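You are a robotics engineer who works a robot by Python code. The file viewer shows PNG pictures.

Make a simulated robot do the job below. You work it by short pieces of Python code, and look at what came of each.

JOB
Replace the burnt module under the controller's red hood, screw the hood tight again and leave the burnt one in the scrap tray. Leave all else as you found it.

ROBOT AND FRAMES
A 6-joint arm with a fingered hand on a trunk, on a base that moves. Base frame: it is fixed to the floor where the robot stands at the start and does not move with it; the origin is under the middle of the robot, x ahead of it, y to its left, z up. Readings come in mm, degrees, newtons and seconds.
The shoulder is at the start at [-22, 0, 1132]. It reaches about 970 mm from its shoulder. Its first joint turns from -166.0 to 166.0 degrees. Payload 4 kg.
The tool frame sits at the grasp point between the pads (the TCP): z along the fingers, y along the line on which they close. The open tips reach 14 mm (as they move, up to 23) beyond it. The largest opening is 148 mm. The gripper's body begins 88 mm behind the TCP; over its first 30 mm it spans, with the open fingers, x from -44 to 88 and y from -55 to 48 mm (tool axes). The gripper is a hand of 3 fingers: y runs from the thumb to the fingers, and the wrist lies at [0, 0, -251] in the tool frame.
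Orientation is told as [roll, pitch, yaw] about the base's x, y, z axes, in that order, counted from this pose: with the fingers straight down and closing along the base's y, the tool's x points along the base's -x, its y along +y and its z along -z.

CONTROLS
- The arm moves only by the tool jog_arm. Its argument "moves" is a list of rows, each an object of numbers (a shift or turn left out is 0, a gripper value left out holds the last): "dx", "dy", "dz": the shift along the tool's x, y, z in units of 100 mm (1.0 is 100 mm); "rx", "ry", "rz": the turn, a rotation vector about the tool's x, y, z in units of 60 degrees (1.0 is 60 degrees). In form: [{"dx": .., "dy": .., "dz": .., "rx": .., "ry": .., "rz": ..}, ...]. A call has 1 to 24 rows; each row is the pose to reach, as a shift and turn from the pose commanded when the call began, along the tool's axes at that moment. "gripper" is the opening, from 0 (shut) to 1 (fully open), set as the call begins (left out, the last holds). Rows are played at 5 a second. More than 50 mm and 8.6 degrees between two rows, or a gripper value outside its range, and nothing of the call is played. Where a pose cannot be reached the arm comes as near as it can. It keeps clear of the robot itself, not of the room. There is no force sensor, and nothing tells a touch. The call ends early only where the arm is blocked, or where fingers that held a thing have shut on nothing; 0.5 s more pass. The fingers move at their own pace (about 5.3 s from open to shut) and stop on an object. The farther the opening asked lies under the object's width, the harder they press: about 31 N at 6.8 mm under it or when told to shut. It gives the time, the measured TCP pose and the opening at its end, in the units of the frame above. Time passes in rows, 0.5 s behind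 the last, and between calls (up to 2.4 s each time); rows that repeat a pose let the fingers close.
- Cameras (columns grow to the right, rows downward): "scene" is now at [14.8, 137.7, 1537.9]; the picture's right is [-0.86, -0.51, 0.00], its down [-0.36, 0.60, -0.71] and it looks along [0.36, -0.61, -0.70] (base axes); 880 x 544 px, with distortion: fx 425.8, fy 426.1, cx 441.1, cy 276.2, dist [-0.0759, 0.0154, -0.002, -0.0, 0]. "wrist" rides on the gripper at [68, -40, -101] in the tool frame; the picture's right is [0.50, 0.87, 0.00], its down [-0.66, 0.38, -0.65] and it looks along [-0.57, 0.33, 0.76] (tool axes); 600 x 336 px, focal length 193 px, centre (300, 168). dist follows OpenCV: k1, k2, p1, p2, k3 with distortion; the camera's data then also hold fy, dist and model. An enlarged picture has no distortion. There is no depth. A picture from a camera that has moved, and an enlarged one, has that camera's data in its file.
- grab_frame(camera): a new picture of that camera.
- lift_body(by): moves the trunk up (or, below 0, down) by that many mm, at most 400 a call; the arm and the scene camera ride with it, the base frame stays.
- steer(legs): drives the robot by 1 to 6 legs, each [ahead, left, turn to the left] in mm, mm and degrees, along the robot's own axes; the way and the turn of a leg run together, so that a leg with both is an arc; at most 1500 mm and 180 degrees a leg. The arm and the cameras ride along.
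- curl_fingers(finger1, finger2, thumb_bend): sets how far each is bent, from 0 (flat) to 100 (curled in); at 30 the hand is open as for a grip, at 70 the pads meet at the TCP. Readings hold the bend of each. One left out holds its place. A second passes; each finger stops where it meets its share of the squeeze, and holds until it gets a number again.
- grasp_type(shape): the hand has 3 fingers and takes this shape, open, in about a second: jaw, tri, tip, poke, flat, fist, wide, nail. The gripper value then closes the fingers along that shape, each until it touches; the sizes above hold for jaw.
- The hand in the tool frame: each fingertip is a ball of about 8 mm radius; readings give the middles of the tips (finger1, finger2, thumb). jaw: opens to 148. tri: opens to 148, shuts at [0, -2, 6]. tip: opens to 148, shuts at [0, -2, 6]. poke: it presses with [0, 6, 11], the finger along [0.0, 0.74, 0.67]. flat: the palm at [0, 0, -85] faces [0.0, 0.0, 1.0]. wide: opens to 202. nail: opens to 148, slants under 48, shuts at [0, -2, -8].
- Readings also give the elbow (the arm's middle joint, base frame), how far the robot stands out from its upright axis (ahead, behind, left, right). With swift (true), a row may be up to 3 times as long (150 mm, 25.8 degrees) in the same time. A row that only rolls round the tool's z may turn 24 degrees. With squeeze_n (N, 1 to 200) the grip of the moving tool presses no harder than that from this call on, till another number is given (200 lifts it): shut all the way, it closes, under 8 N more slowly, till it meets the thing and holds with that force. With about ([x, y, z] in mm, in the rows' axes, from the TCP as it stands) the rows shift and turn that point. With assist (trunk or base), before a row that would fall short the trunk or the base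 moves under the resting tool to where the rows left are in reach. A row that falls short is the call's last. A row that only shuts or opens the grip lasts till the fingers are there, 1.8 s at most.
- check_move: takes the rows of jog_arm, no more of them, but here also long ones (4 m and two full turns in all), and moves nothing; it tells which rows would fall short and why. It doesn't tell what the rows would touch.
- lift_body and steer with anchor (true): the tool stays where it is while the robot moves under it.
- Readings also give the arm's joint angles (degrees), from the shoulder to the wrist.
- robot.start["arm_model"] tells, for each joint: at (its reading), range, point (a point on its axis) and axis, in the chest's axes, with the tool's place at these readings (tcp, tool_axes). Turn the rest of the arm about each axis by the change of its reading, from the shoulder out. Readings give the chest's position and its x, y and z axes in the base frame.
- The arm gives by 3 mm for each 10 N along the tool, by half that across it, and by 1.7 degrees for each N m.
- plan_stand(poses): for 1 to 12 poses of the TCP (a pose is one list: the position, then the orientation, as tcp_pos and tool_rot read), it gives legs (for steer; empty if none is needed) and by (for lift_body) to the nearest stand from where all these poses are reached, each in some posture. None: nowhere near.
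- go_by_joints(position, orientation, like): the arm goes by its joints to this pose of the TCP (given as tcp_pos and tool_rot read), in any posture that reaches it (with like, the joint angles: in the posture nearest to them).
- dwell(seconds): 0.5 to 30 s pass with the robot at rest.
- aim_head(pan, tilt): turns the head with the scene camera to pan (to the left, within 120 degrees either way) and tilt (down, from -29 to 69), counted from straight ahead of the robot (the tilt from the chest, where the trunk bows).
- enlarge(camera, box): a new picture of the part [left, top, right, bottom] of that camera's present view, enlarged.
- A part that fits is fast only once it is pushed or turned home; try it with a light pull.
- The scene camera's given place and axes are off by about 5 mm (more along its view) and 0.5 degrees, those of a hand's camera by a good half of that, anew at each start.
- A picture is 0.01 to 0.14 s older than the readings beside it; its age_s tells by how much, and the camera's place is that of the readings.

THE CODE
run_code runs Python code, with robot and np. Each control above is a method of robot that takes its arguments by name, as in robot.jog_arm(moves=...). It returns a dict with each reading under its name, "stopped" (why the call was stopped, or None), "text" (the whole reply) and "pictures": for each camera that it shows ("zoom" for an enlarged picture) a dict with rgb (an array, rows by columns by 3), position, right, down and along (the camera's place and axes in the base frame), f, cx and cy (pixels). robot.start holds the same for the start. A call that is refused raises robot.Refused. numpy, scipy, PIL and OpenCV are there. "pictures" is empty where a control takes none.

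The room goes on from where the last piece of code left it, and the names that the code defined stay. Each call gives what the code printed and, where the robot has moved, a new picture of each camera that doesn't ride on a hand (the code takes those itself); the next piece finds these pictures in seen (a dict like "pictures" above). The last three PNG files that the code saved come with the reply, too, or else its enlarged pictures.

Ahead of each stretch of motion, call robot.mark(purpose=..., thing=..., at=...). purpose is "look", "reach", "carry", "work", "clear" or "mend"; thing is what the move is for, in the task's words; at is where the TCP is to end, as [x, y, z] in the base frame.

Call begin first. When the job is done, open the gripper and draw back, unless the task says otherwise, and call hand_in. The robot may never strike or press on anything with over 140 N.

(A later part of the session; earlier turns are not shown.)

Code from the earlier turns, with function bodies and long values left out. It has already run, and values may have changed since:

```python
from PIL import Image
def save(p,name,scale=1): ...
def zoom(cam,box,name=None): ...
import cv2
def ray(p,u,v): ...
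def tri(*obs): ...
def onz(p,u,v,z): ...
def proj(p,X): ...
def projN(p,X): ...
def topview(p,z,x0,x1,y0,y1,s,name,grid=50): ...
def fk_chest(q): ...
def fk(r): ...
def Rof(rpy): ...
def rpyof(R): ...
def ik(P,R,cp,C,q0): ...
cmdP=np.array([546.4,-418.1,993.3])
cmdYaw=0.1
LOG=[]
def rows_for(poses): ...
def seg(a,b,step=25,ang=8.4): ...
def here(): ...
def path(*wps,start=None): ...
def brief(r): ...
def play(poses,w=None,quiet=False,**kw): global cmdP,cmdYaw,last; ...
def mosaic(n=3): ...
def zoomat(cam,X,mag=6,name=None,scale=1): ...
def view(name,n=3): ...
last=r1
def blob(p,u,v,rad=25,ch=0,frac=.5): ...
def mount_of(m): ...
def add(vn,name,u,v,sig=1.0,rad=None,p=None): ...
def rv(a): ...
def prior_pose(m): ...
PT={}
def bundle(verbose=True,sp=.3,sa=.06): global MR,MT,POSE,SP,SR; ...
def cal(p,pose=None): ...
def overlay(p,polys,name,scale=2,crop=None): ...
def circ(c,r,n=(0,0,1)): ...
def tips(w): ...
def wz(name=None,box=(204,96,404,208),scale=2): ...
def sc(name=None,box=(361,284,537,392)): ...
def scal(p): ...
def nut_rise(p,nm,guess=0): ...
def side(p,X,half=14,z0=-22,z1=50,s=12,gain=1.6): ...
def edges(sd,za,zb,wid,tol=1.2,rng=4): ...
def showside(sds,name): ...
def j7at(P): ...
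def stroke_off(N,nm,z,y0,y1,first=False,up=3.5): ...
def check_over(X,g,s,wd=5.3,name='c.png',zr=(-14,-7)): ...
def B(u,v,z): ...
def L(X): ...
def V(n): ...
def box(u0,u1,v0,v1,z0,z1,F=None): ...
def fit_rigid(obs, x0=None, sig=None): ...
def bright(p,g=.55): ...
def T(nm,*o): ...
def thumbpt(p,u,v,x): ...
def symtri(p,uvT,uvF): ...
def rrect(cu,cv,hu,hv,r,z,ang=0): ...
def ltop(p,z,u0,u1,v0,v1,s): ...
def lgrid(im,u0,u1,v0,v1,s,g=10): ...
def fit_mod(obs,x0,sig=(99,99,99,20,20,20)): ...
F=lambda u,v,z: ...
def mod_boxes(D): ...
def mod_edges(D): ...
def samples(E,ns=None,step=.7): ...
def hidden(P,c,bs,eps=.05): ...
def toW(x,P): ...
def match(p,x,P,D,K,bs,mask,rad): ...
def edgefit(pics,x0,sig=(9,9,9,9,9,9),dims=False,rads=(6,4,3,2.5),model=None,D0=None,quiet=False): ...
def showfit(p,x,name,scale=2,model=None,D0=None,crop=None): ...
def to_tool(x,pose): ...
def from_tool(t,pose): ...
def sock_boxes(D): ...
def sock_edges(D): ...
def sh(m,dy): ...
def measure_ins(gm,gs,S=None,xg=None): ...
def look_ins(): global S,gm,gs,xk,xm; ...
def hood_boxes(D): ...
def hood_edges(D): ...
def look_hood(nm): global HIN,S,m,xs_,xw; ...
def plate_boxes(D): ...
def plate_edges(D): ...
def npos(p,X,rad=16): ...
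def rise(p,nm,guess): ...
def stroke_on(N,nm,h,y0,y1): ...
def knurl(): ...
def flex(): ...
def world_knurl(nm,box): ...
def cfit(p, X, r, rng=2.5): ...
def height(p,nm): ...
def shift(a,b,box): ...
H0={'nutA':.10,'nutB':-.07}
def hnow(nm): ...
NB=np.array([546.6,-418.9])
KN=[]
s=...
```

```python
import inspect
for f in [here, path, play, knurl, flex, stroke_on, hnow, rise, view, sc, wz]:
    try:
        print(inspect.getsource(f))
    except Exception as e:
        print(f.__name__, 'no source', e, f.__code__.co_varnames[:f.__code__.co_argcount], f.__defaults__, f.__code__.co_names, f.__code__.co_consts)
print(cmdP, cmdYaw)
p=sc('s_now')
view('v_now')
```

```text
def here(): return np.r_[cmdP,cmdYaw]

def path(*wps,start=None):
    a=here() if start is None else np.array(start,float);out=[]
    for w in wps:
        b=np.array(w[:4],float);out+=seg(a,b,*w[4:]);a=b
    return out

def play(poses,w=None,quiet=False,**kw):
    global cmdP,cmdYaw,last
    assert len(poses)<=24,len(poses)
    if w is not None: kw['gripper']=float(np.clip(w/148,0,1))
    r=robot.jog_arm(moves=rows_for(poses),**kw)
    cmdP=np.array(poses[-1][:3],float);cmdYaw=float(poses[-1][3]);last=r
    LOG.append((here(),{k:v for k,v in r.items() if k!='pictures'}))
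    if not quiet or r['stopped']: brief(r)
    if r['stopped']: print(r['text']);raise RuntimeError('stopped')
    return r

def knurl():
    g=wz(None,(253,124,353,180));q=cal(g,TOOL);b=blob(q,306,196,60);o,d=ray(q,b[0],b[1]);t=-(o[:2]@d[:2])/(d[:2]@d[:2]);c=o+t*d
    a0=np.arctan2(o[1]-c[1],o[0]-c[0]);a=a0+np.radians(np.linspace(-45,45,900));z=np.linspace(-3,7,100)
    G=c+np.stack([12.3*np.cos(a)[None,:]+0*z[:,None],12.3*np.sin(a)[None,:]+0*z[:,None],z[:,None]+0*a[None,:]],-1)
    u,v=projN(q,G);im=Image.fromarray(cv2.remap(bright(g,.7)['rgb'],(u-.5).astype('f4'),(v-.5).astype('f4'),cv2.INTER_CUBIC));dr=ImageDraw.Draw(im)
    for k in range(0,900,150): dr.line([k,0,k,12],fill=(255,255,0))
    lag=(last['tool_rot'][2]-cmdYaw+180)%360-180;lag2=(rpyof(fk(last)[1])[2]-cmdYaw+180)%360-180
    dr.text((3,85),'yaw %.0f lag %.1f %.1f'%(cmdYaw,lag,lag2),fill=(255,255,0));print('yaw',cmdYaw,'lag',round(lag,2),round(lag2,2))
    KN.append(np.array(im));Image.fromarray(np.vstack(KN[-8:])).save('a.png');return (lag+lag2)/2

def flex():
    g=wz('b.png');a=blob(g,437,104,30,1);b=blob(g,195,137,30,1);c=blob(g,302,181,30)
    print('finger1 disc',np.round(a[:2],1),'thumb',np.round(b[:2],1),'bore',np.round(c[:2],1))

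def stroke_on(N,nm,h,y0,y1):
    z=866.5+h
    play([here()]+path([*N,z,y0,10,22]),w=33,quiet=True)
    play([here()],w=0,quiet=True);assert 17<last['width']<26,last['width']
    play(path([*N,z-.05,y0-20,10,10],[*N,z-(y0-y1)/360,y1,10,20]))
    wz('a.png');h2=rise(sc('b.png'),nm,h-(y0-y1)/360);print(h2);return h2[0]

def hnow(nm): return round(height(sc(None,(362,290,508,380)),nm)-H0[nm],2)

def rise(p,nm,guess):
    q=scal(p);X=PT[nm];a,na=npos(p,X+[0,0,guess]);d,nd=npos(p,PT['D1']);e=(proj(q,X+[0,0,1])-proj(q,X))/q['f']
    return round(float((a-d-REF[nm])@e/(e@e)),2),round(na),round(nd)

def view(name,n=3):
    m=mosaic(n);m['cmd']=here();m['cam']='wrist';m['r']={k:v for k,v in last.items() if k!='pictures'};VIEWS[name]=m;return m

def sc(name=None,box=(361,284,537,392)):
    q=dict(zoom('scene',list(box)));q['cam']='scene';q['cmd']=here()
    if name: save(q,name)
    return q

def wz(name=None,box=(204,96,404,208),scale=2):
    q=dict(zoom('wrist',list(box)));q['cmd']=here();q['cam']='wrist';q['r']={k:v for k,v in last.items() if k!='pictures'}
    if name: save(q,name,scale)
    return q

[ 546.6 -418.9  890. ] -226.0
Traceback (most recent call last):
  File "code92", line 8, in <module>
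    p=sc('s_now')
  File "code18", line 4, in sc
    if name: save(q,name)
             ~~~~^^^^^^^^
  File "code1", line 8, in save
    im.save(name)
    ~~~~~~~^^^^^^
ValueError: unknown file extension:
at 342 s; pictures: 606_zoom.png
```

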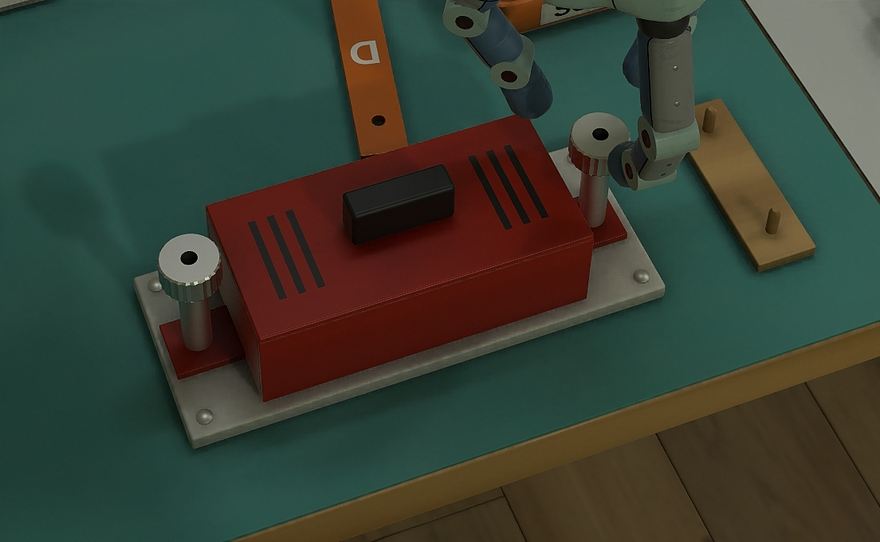

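```python
a=sc('a.png',(470,300,520,340))
b=sc('b.png',(378,326,428,366))
c=wz('c.png',(150,60,450,228))
print(hnow('nutA'),hnow('nutB'))
for h,r in LOG[-22:]:
    print(np.round(h,1), np.round(r['tcp_pos'],1), np.round(r['tool_rot'],1), r['width'], round(r.get('time',0),1) if 'time' in r else '')
print(last.keys())
print(last['text'])
```

```text
-0.08 -0.08
[ 588.5 -248.2  897.  -261. ] [ 587.8 -246.9  897.3] [ 0.  -0.1 98.9] 41.3 
[ 570. -410.  905.  -62.] [ 570.9 -410.2  906.3] [ -0.1   0.3 -61.8] 41.3 
[ 559.5 -496.5  884.    40. ] [ 560.  -496.6  884.2] [ 0.2 -0.3 40.1] 41.3 
[ 559.8 -496.   860.8   40. ] [ 559.8 -495.2  859.2] [ 0.1 -0.3 40. ] 41.3 
[ 559.8 -496.   860.8   40. ] [ 559.7 -495.3  859.2] [ 0.1 -0.3 40. ] 22.7 
[ 546.6 -419.1  888.    46. ] [ 546.1 -420.1  888.6] [ 0.   0.  46.2] 22.7 
[ 546.6 -418.9  868.    46. ] [ 546.4 -419.1  869. ] [ 0.  -0.1 46. ] 22.7 
[ 546.6 -418.9  867.  -286. ] [ 547.1 -419.4  868.2] [-0.1  0.2 73.9] 22.7 
[ 546.6 -418.9  869.8   46. ] [ 546.7 -418.   869.8] [ 0.1  0.1 46.4] 31.5 
[ 546.6 -418.9  869.8   46. ] [ 546.7 -420.   869.9] [ 0.1  0.  46. ] 19.9 
[ 546.6 -418.9  868.9 -286. ] [ 546.2 -418.6  868.6] [ 0.1 -0.1 73.9] 19.9 
[ 546.6 -418.9  869.    46. ] [ 546.  -419.1  871.7] [ 0.   0.1 46. ] 31.7 
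[ 546.6 -418.9  869.    46. ] [ 545.2 -419.2  870.4] [-0.1  0.  46.1] 19.1 
[ 546.6 -418.9  868.1 -286. ] [ 545.6 -418.6  869.8] [ 0.1 -0.1 73.9] 19.0 
[ 546.6 -418.9  868.1   46. ] [ 546.5 -419.1  868.8] [-0.1  0.1 46.2] 33.9 
[ 546.6 -418.9  868.1   46. ] [ 546.1 -419.4  869.1] [ 0.   0.  46.1] 19.9 
[ 546.6 -418.9  867.2 -286. ] [ 546.  -418.   867.6] [ 0.1 -0.1 73.9] 20.9 
[ 546.6 -418.9  866.9   46. ] [ 547.2 -418.7  867.7] [-0.1 -0.1 46.1] 34.2 
[ 546.6 -418.9  866.9   46. ] [ 546.4 -418.6  866.7] [-0.1 -0.3 45.8] 22.2 
[ 546.6 -418.9  866.5 -226. ] [ 551.  -424.2  865. ] [ -0.1   0.6 133.6] 19.9 
[ 546.6 -418.9  866.5 -226. ] [ 548.4 -420.6  873.3] [  0.    0.7 133.6] 76.3 
[ 546.6 -418.9  890.  -226. ] [ 547.3 -417.5  890.3] [  0.    0.4 133.9] 39.7 
dict_keys(['stopped', 'text', 'clock', 'tcp_pos', 'tool_rot', 'width', 'shape', 'bend', 'fingertips', 'joint angles', 'elbow', "joints allow a turn about the tool's z of", 'trunk travel left (down, up)', 'robot x, y, heading', 'stands out', 'chest position', 'chest axes', 'head pan, tilt', 'pictures'])
clock: 342.4
tcp_pos: [547.3, -417.5, 890.3]
tool_rot: [0.0, 0.4, 133.9]
width: 39.7
shape: jaw
bend: [60.0, 59.0, 59.0]
fingertips: [[23.9, 14.0, 6.5], [-25.4, 14.4, 6.4], [0.7, -27.5, 6.0]]
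joint angles: [25.8, 34.7, 0.0, 100.7, 4.9, 38.0, 106.6]
elbow: [332.6, -300.1, 1389.1]
joints allow a turn about the tool's z of: [60.0, -280.0]
trunk travel left (down, up): [-281.0, 36.0]
robot x, y, heading: [102.6, -194.7, -0.1]
stands out: [551.0, 273.0, 360.0, 292.0]
chest position: [48.0, -194.2, 1135.9]
chest axes: [[0.9921, 0.0017, -0.1252], [-0.0017, 1.0, 0.0], [0.1252, 0.0002, 0.9921]]
head pan, tilt: [-35.0, 46.0]
at 342 s; pictures: a.png, b.png, c.png
```

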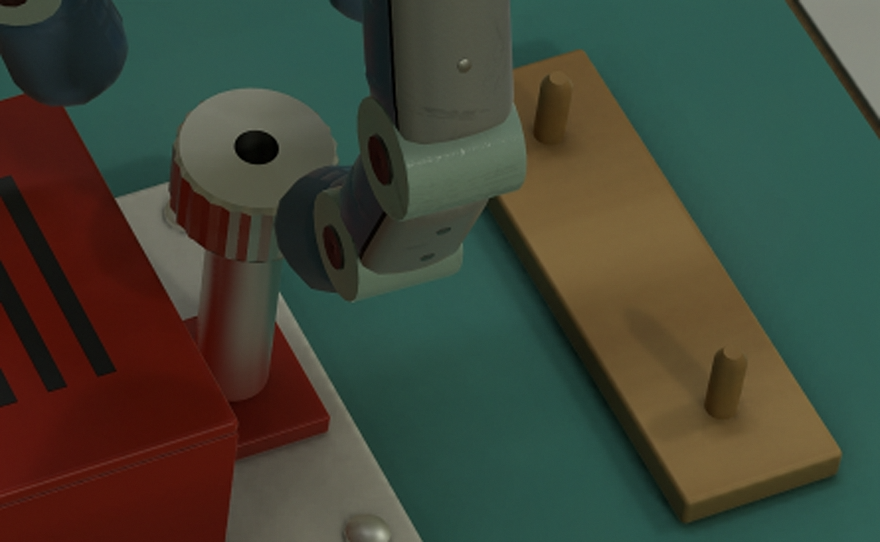

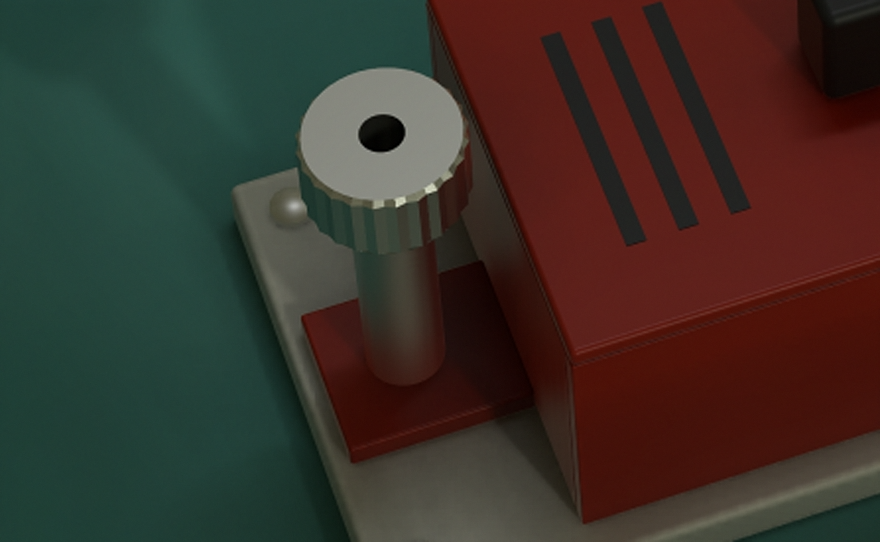

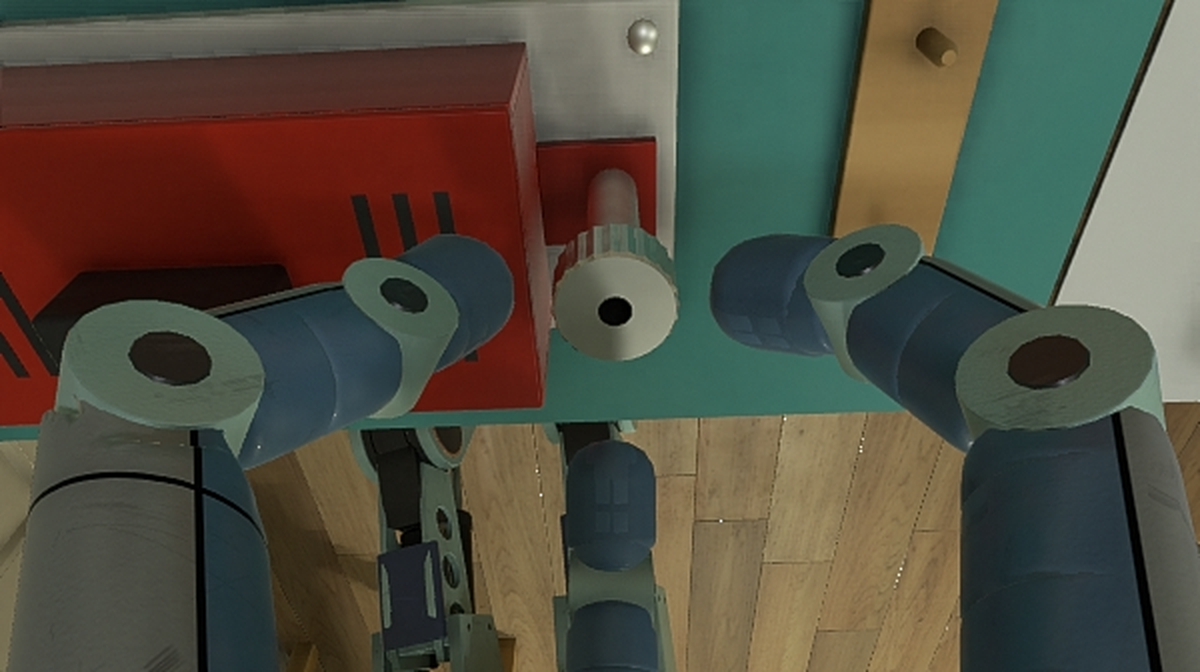

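```python
robot.mark(purpose='mend',thing='right thumb nut of the hood',at=[*map(float,NB),866.3])
play(path([*NB,872,-226,9],[*NB,866.3,-226,3]))
wz('c.png')
play([here()],w=0)
print(last['fingertips'])
KN.clear()
knurl();flex()
```

```text
t 343.5 cmd [ 546.6 -418.9  866.3 -226. ] tcp [547.0, -418.6, 866.9] [0.0, 0.3, 133.9] fk [ 546.7 -418.5  866.6] w 39.7 j7 106.4 tips [[23.9, 14.0, 6.5], [-25.4, 14.4, 6.4], [0.7, -27.5, 6.0]] bend [60.0, 59.0, 59.0] chest [48.1, -194.3, 1135.9]  
t 345.2 cmd [ 546.6 -418.9  866.3 -226. ] tcp [547.1, -419.0, 866.6] [0.0, 0.3, 134.0] fk [ 546.6 -418.5  865.7] w 20.2 j7 106.3 tips [[14.7, 7.5, 5.0], [-14.4, 10.0, 5.1], [-0.1, -17.3, 5.2]] bend [65.0, 66.0, 64.0] chest [48.1, -194.3, 1135.9]  
[[14.7, 7.5, 5.0], [-14.4, 10.0, 5.1], [-0.1, -17.3, 5.2]]
yaw -226.0 lag 0.0 0.05
finger1 disc [435.  105.9] thumb [192.4 136.2] bore [300.3 182.6]
at 345 s; pictures: scene, c.png, a.png, b.png
```

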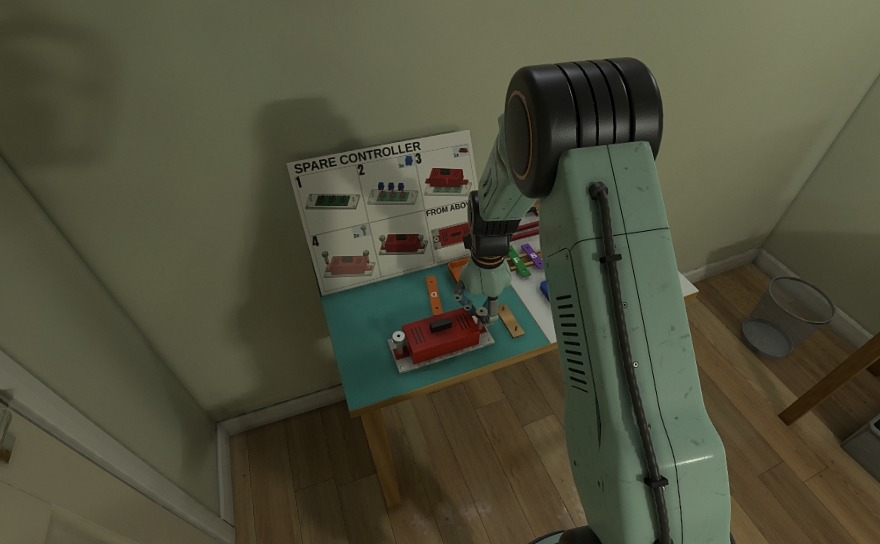

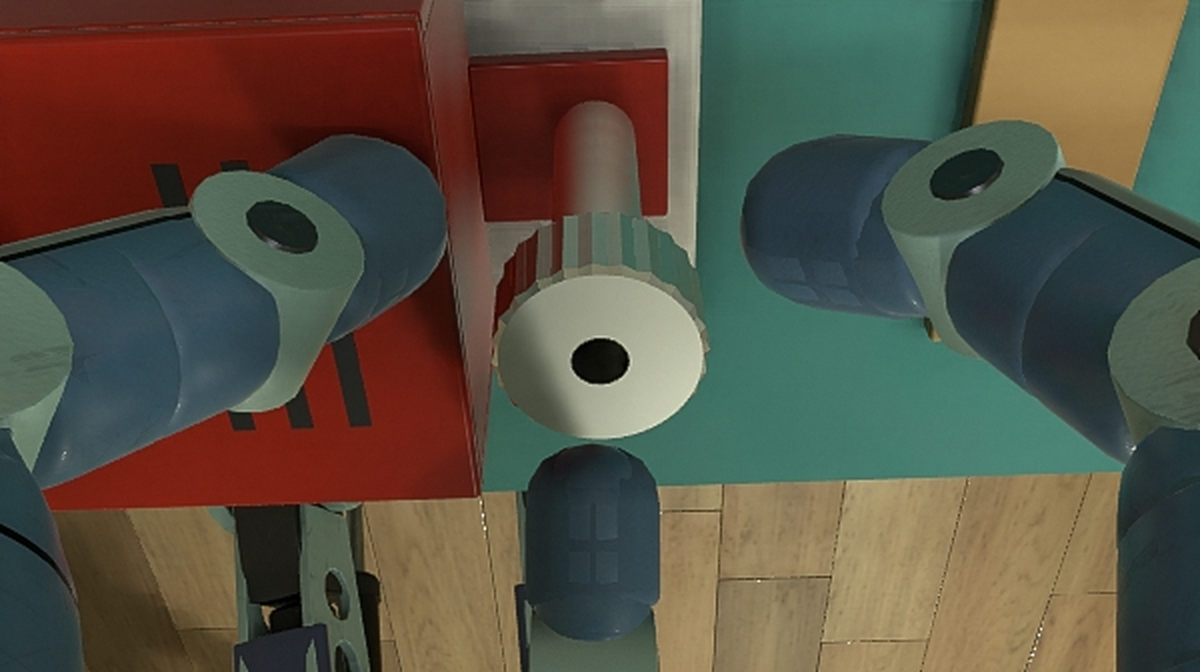

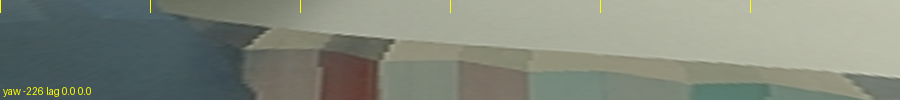

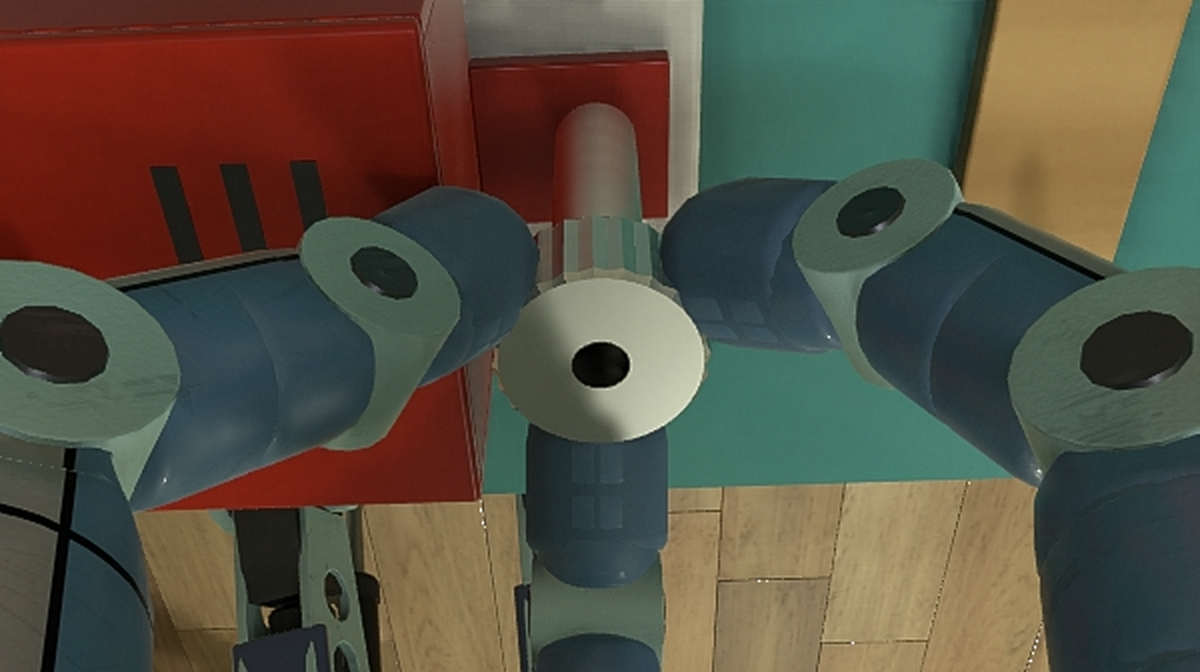

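```python
robot.mark(purpose='work',thing='right thumb nut of the hood (tighten)',at=[*map(float,NB),866.3])
play(path([*NB,866.3,-248,10,5.5]))
knurl();flex()
```

```text
t 346.5 cmd [ 546.6 -418.9  866.3 -248. ] tcp [547.2, -419.0, 866.2] [-0.2, 0.0, 112.3] fk [ 547.  -417.8  866.5] w 20.5 j7 127.9 tips [[17.2, 4.1, 5.2], [-10.5, 11.4, 5.1], [0.6, -16.0, 5.8]] bend [66.0, 66.0, 64.0] chest [48.7, -194.2, 1137.3]  
yaw -248.0 lag 0.3 0.28
finger1 disc [437.5 104.5] thumb [193.2 137.1] bore [300.6 183.7]
at 346 s; pictures: scene, a.png, b.png
```

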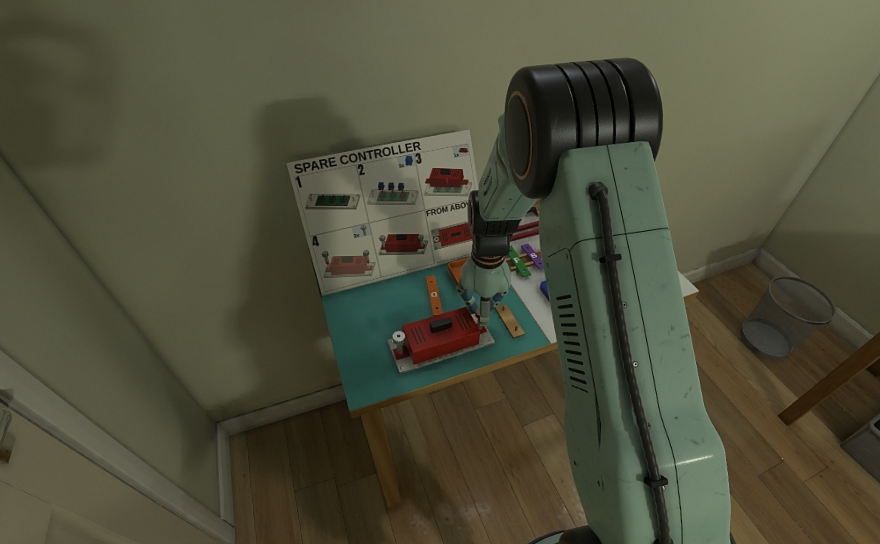

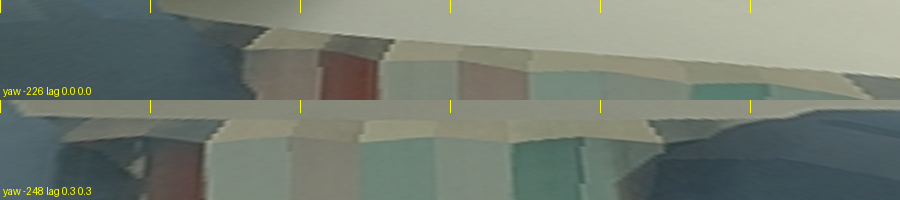

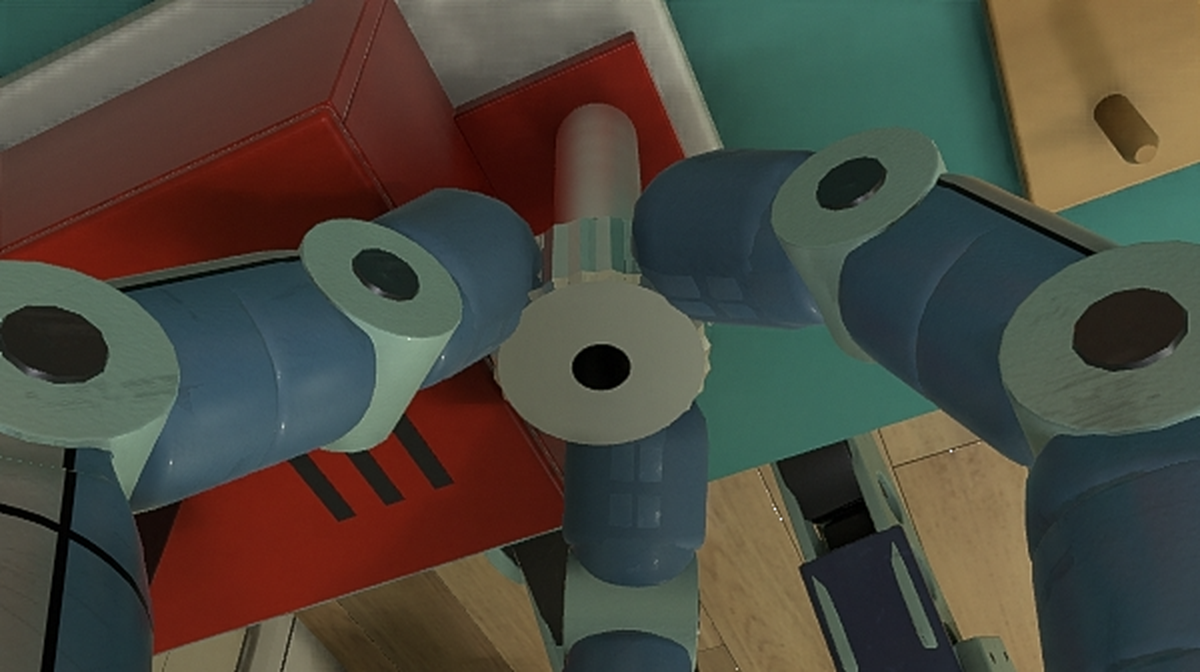

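```python
play(path([*NB,866.3,-266,10,4.5]))
knurl();flex()
```

```text
t 347.8 cmd [ 546.6 -418.9  866.3 -266. ] tcp [547.5, -419.1, 866.4] [0.0, -0.3, 94.3] fk [ 548.1 -417.9  867.2] w 20.7 j7 145.3 tips [[15.8, 6.4, 4.8], [-13.1, 10.3, 4.8], [0.6, -16.0, 5.8]] bend [66.0, 66.0, 64.0] chest [48.7, -194.2, 1137.3]  
yaw -266.0 lag 0.3 0.48
finger1 disc [430.5  97.2] thumb [193.3 137.3] bore [301.1 183.5]
at 348 s; pictures: scene, a.png, b.png
```

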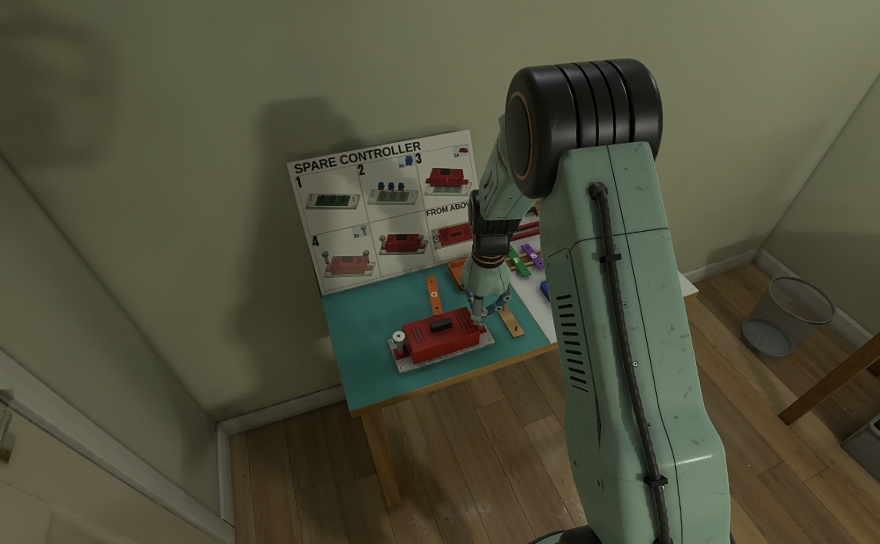

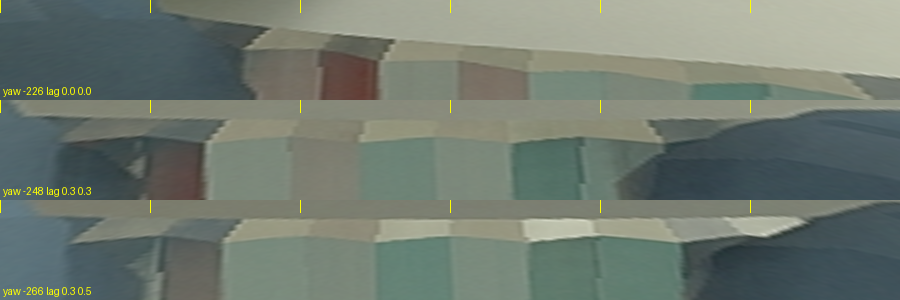

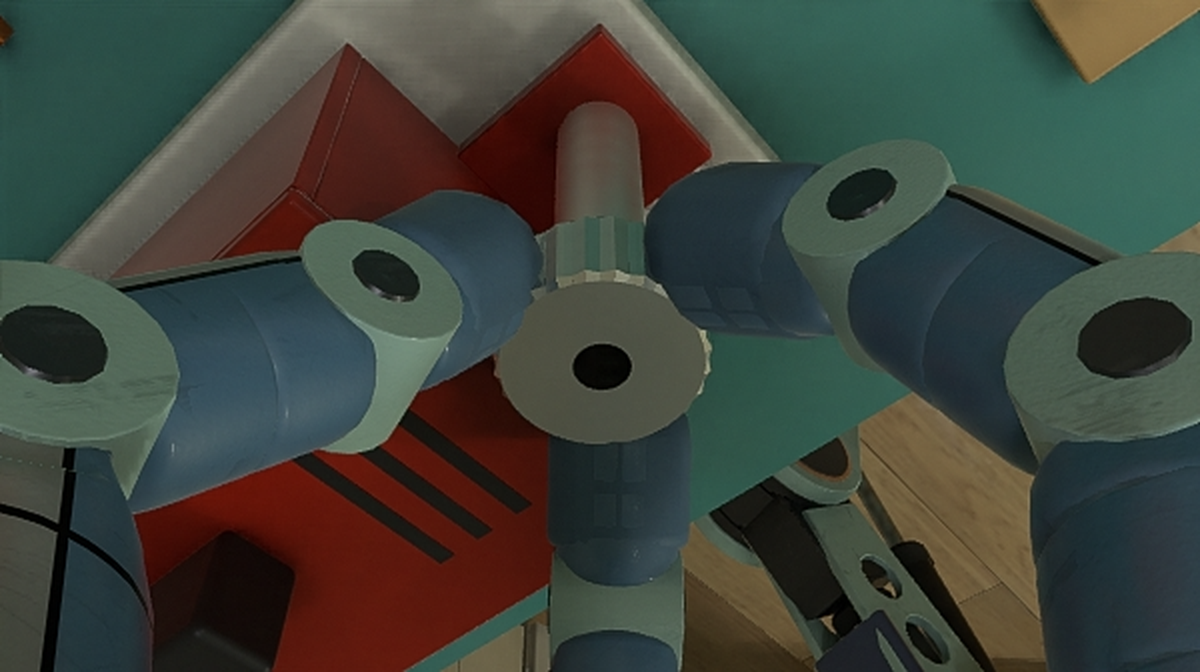

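```python
robot.mark(purpose='work',thing='right thumb nut of the hood (light pull)',at=[*map(float,NB),869.3])
g0=wz('c.png')
play(path([*NB,869.3,-266,1.5]))
flex()
sc('a.png')
```

```text
t 348.7 cmd [ 546.6 -418.9  869.3 -266. ] tcp [551.9, -426.9, 867.2] [-0.5, 0.1, 94.1] fk [ 550.8 -426.9  867.5] w 17.5 j7 145.5 tips [[4.6, 12.1, 3.9], [-8.1, -16.0, -3.7], [-0.2, -10.0, 1.9]] bend [70.0, 75.0, 66.0] chest [48.5, -197.1, 1136.4]  
finger1 disc [437.5 104.5] thumb [195.5 137.5] bore [302.5 181.5]
at 349 s; pictures: scene, c.png, b.png, a.png
```

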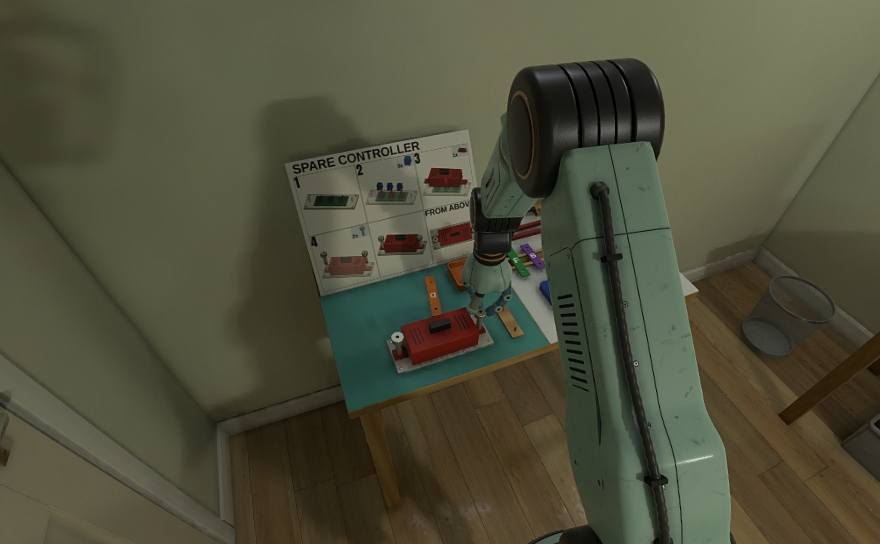

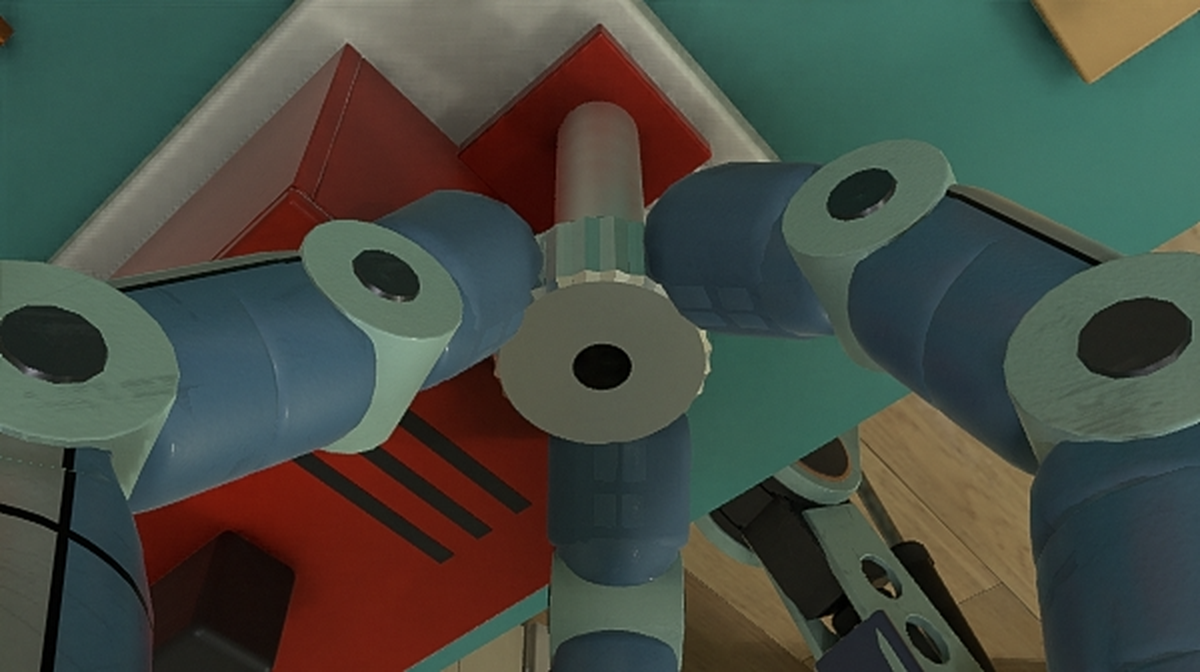

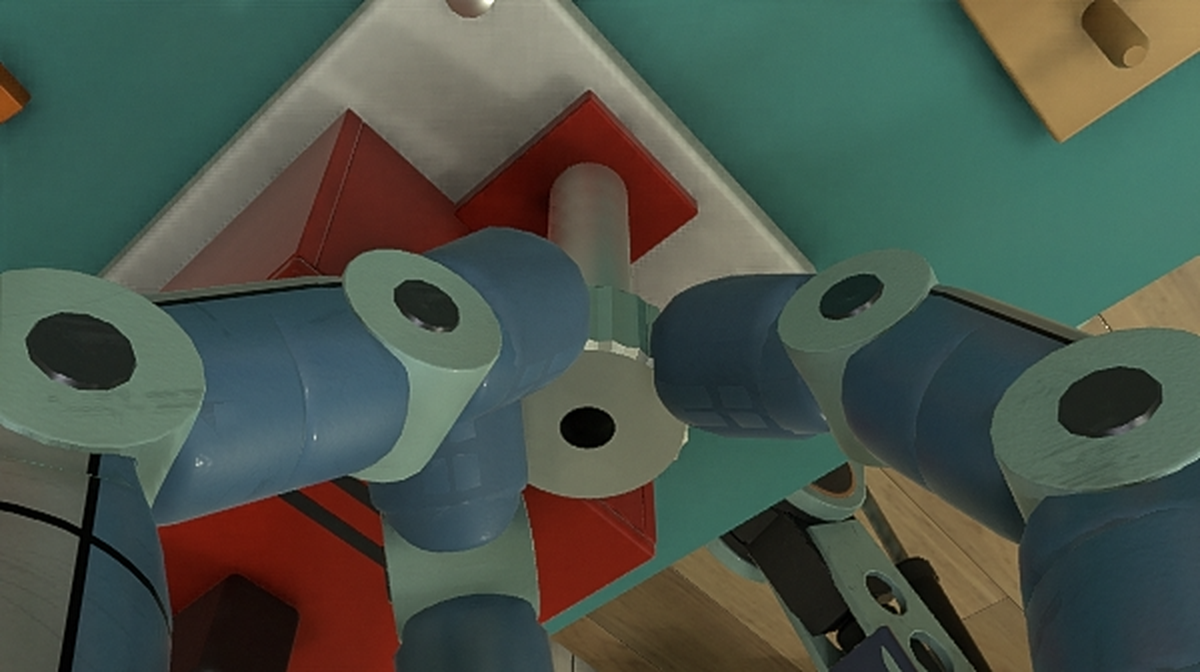

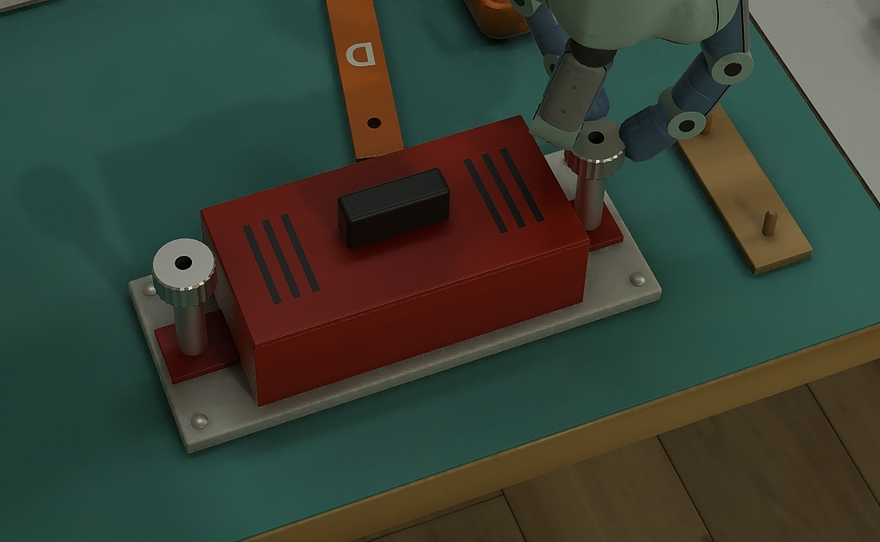

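```python
robot.mark(purpose='clear',thing='right thumb nut of the hood',at=[548,-422,915])
play([np.array(p,float) for p in [[548,-421,871,-266],[548.5,-422,878,-266],[548.5,-422,888,-266],[548,-422,901,-266],[548,-422,915,-266]]],w=70)
wz('b.png',(150,60,450,228))
sc('a.png')
print(hnow('nutA'),hnow('nutB'))
```

```text
t 350.1 cmd [ 548. -422.  915. -266.] tcp [547.3, -421.2, 915.4] [0.0, -0.2, 93.9] fk [ 547.8 -421.5  916.9] w 69.5 j7 146.3 tips [[36.3, 20.8, 5.8], [-37.5, 20.9, 6.3], [-0.5, -42.3, 5.6]] bend [51.0, 51.0, 51.0] chest [47.7, -194.0, 1137.5]  
-0.06 -0.1
at 350 s; pictures: scene, b.png, a.png
```

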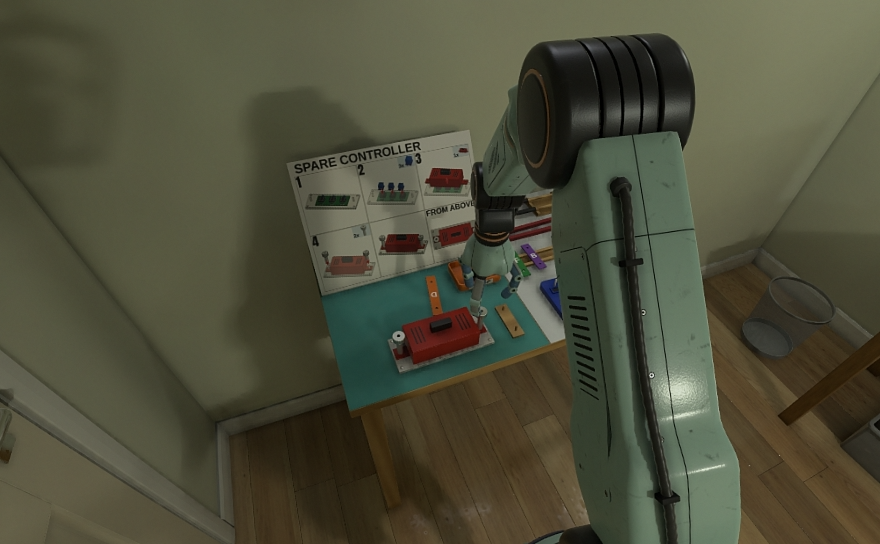

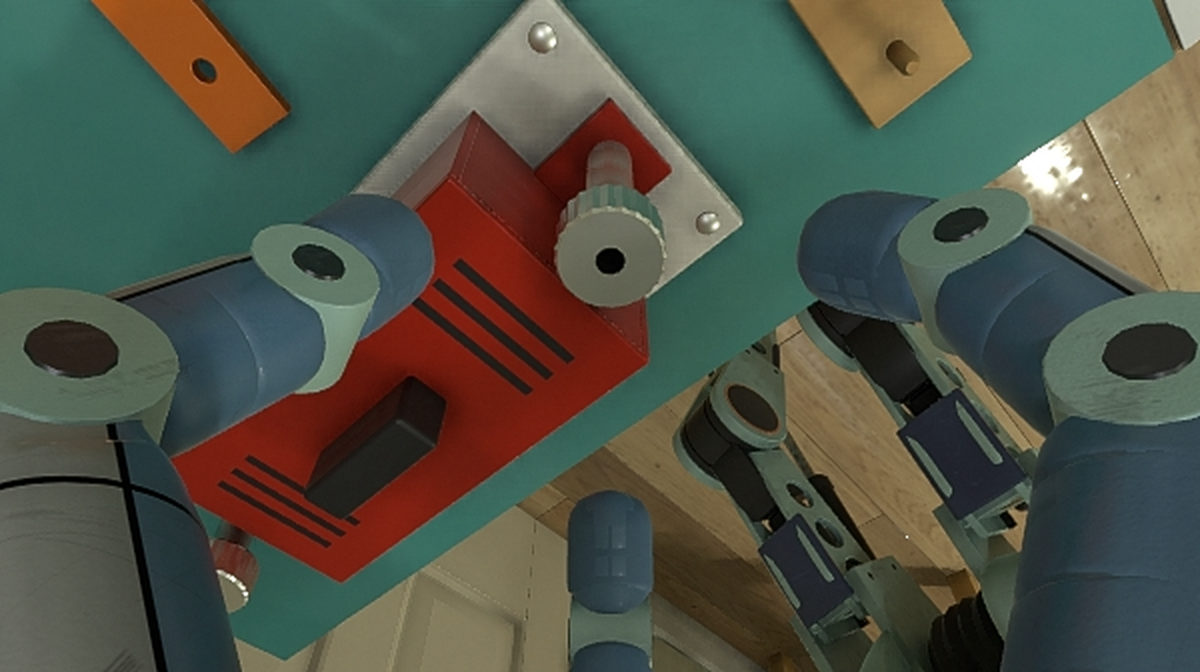

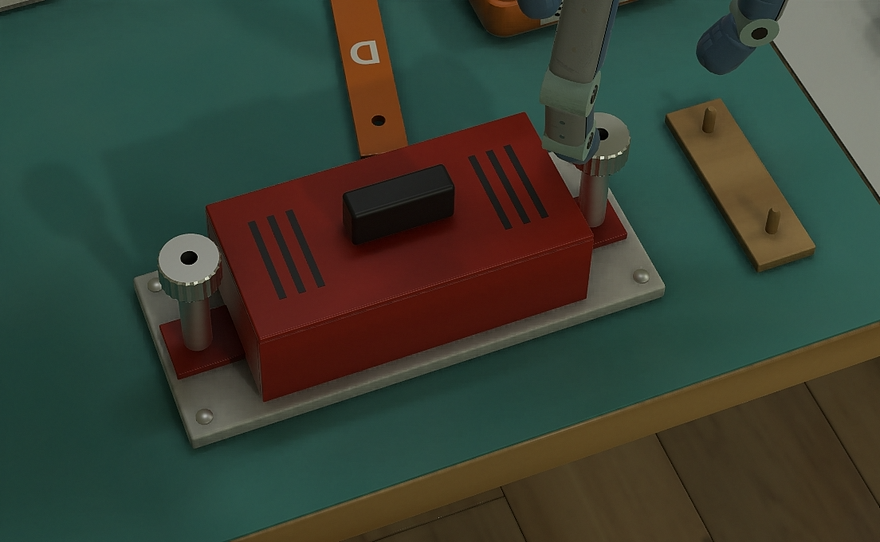

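```python
P=path([520,-430,955,-256,28],[430,-455,1000,-226,30])
print(robot.check_move(moves=rows_for(P))['text'][:300])
robot.mark(purpose='clear',thing='controller with its red hood',at=[430,-455,1000])
play(P,w=148)
sc('a.png')
sc('b.png',(430,240,530,302))
sc('c.png',(300,180,620,420))
print(hnow('nutA'),hnow('nutB'),rise(sc(),'nutA',0),rise(sc(),'nutB',0))
```

```text
every row is in reach
fingertips at the last pose, as now bent (base frame): [[440.0, -496.0, 994.0], [389.0, -443.0, 994.0], [460.0, -426.0, 994.0]]
t 351.8 cmd [ 430. -455. 1000. -226.] tcp [429.9, -452.9, 999.4] [0.0, 0.0, 134.1] fk [ 429.6 -453.5 1001.7] w 147.6 j7 93.8 tips [[71.9, 41.1, 6.5], [-71.4, 40.6, 6.1], [0.0, -82.4, 6.2]] bend [30.0, 30.0, 30.0] chest [47.8, -194.1, 1137.5]  
-0.07 -0.09 (-0.01, 190, 110) (0.04, 154, 110)
at 352 s; pictures: scene, a.png, b.png, c.png
```

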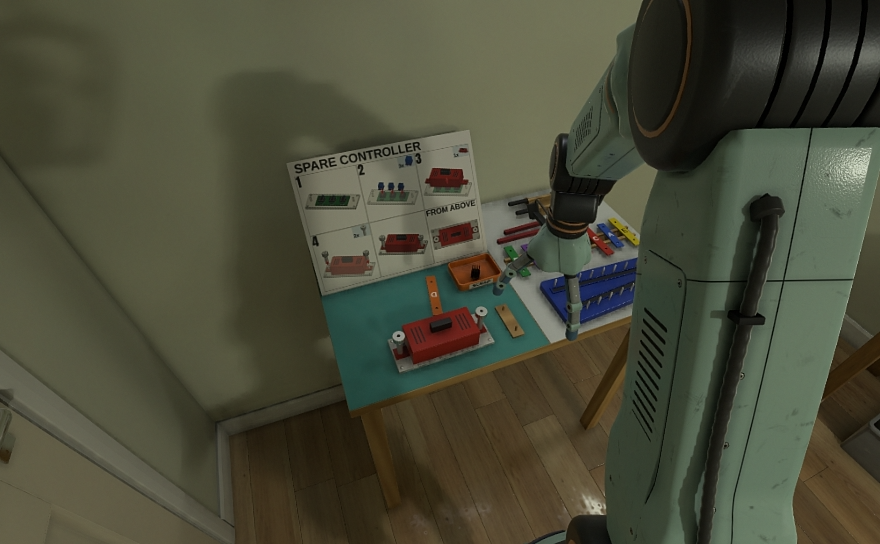

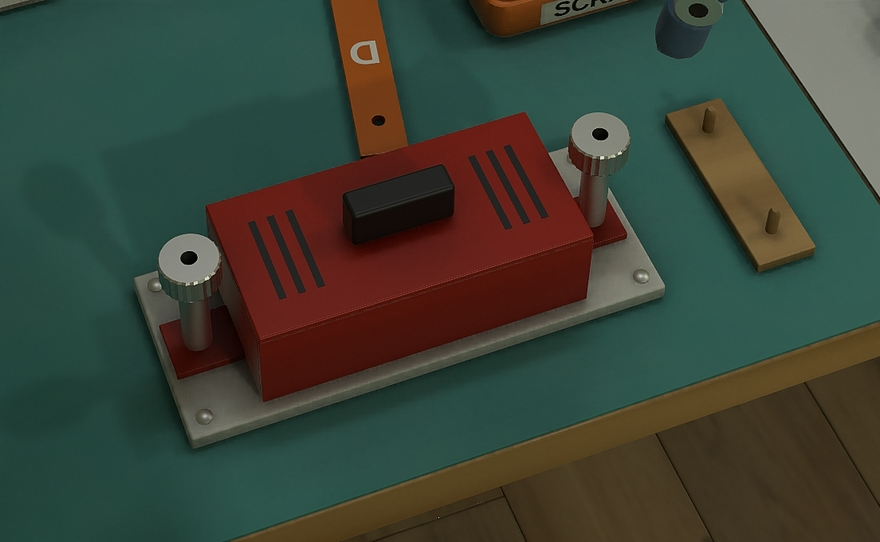

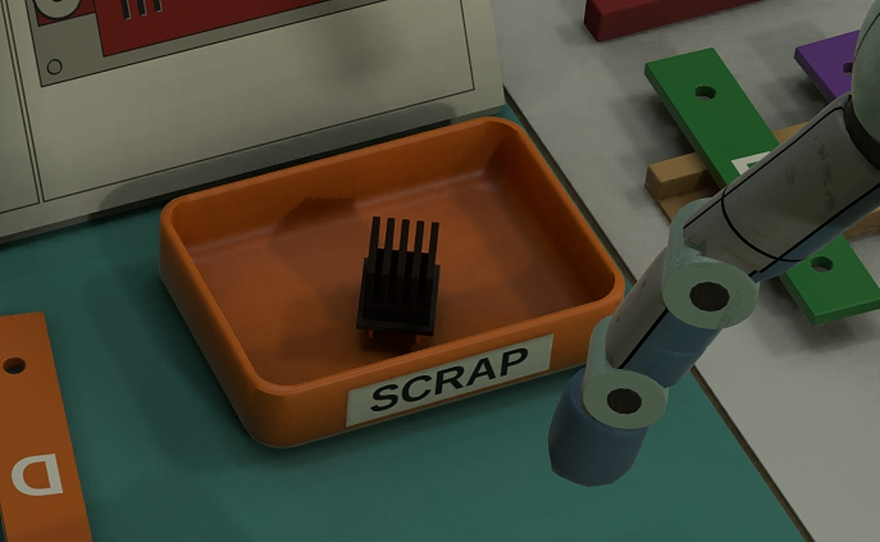

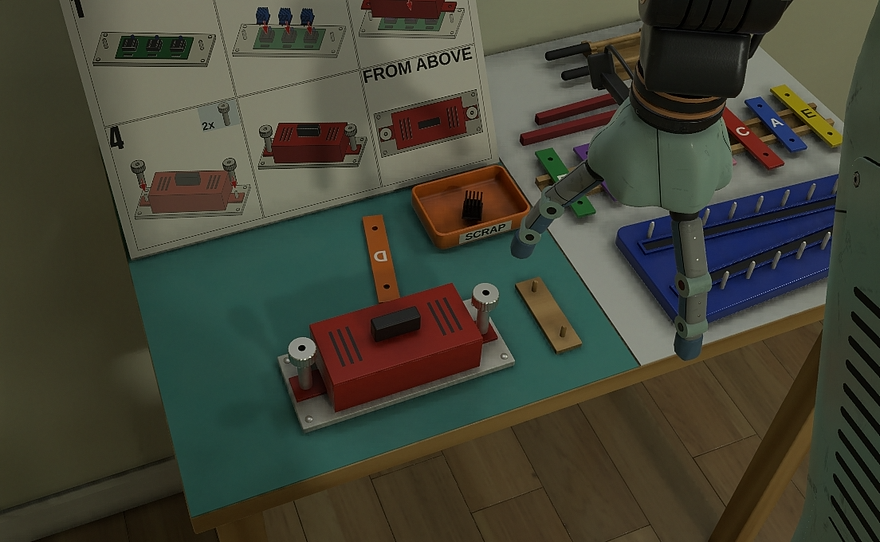

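```python
def topview(p,z=800,x0=380,x1=900,y0=-1000,y1=-80,s=1.3):
    xs=np.arange(x1,x0,-1/s);ys=np.arange(y1,y0,-1/s)
    X,Y=np.meshgrid(xs,ys,indexing='ij');G=np.stack([X,Y,0*X+z],-1)-np.array(p['position'])
    a=G@np.array(p['right'])/(G@np.array(p['along']));b=G@np.array(p['down'])/(G@np.array(p['along']))
    k1,k2,p1,p2,k3=p.get('dist',[-0.0759,0.0154,-0.002,0,0]);r2=a*a+b*b;k=1+k1*r2+k2*r2*r2
    u=p['f']*(a*k+2*p1*a*b+p2*(r2+2*a*a))+p['cx'];v=p.get('fy',p['f'])*(b*k+p1*(r2+2*b*b)+2*p2*a*b)+p['cy']
    im=cv2.remap(np.asarray(p['rgb']),(u-.5).astype('f4'),(v-.5).astype('f4'),cv2.INTER_CUBIC)
    return (255*(im/255.)**.7).astype('u1')
zb=float(PT['D1'][2])-3;print(zb)
now=robot.grab_frame(camera='scene')['pictures']['scene']
Image.fromarray(np.vstack([topview(robot.start['pictures']['scene'],zb),topview(now,zb)])).save('a.png')
```

```text
798.2494245827248
at 352 s; pictures: a.png
```

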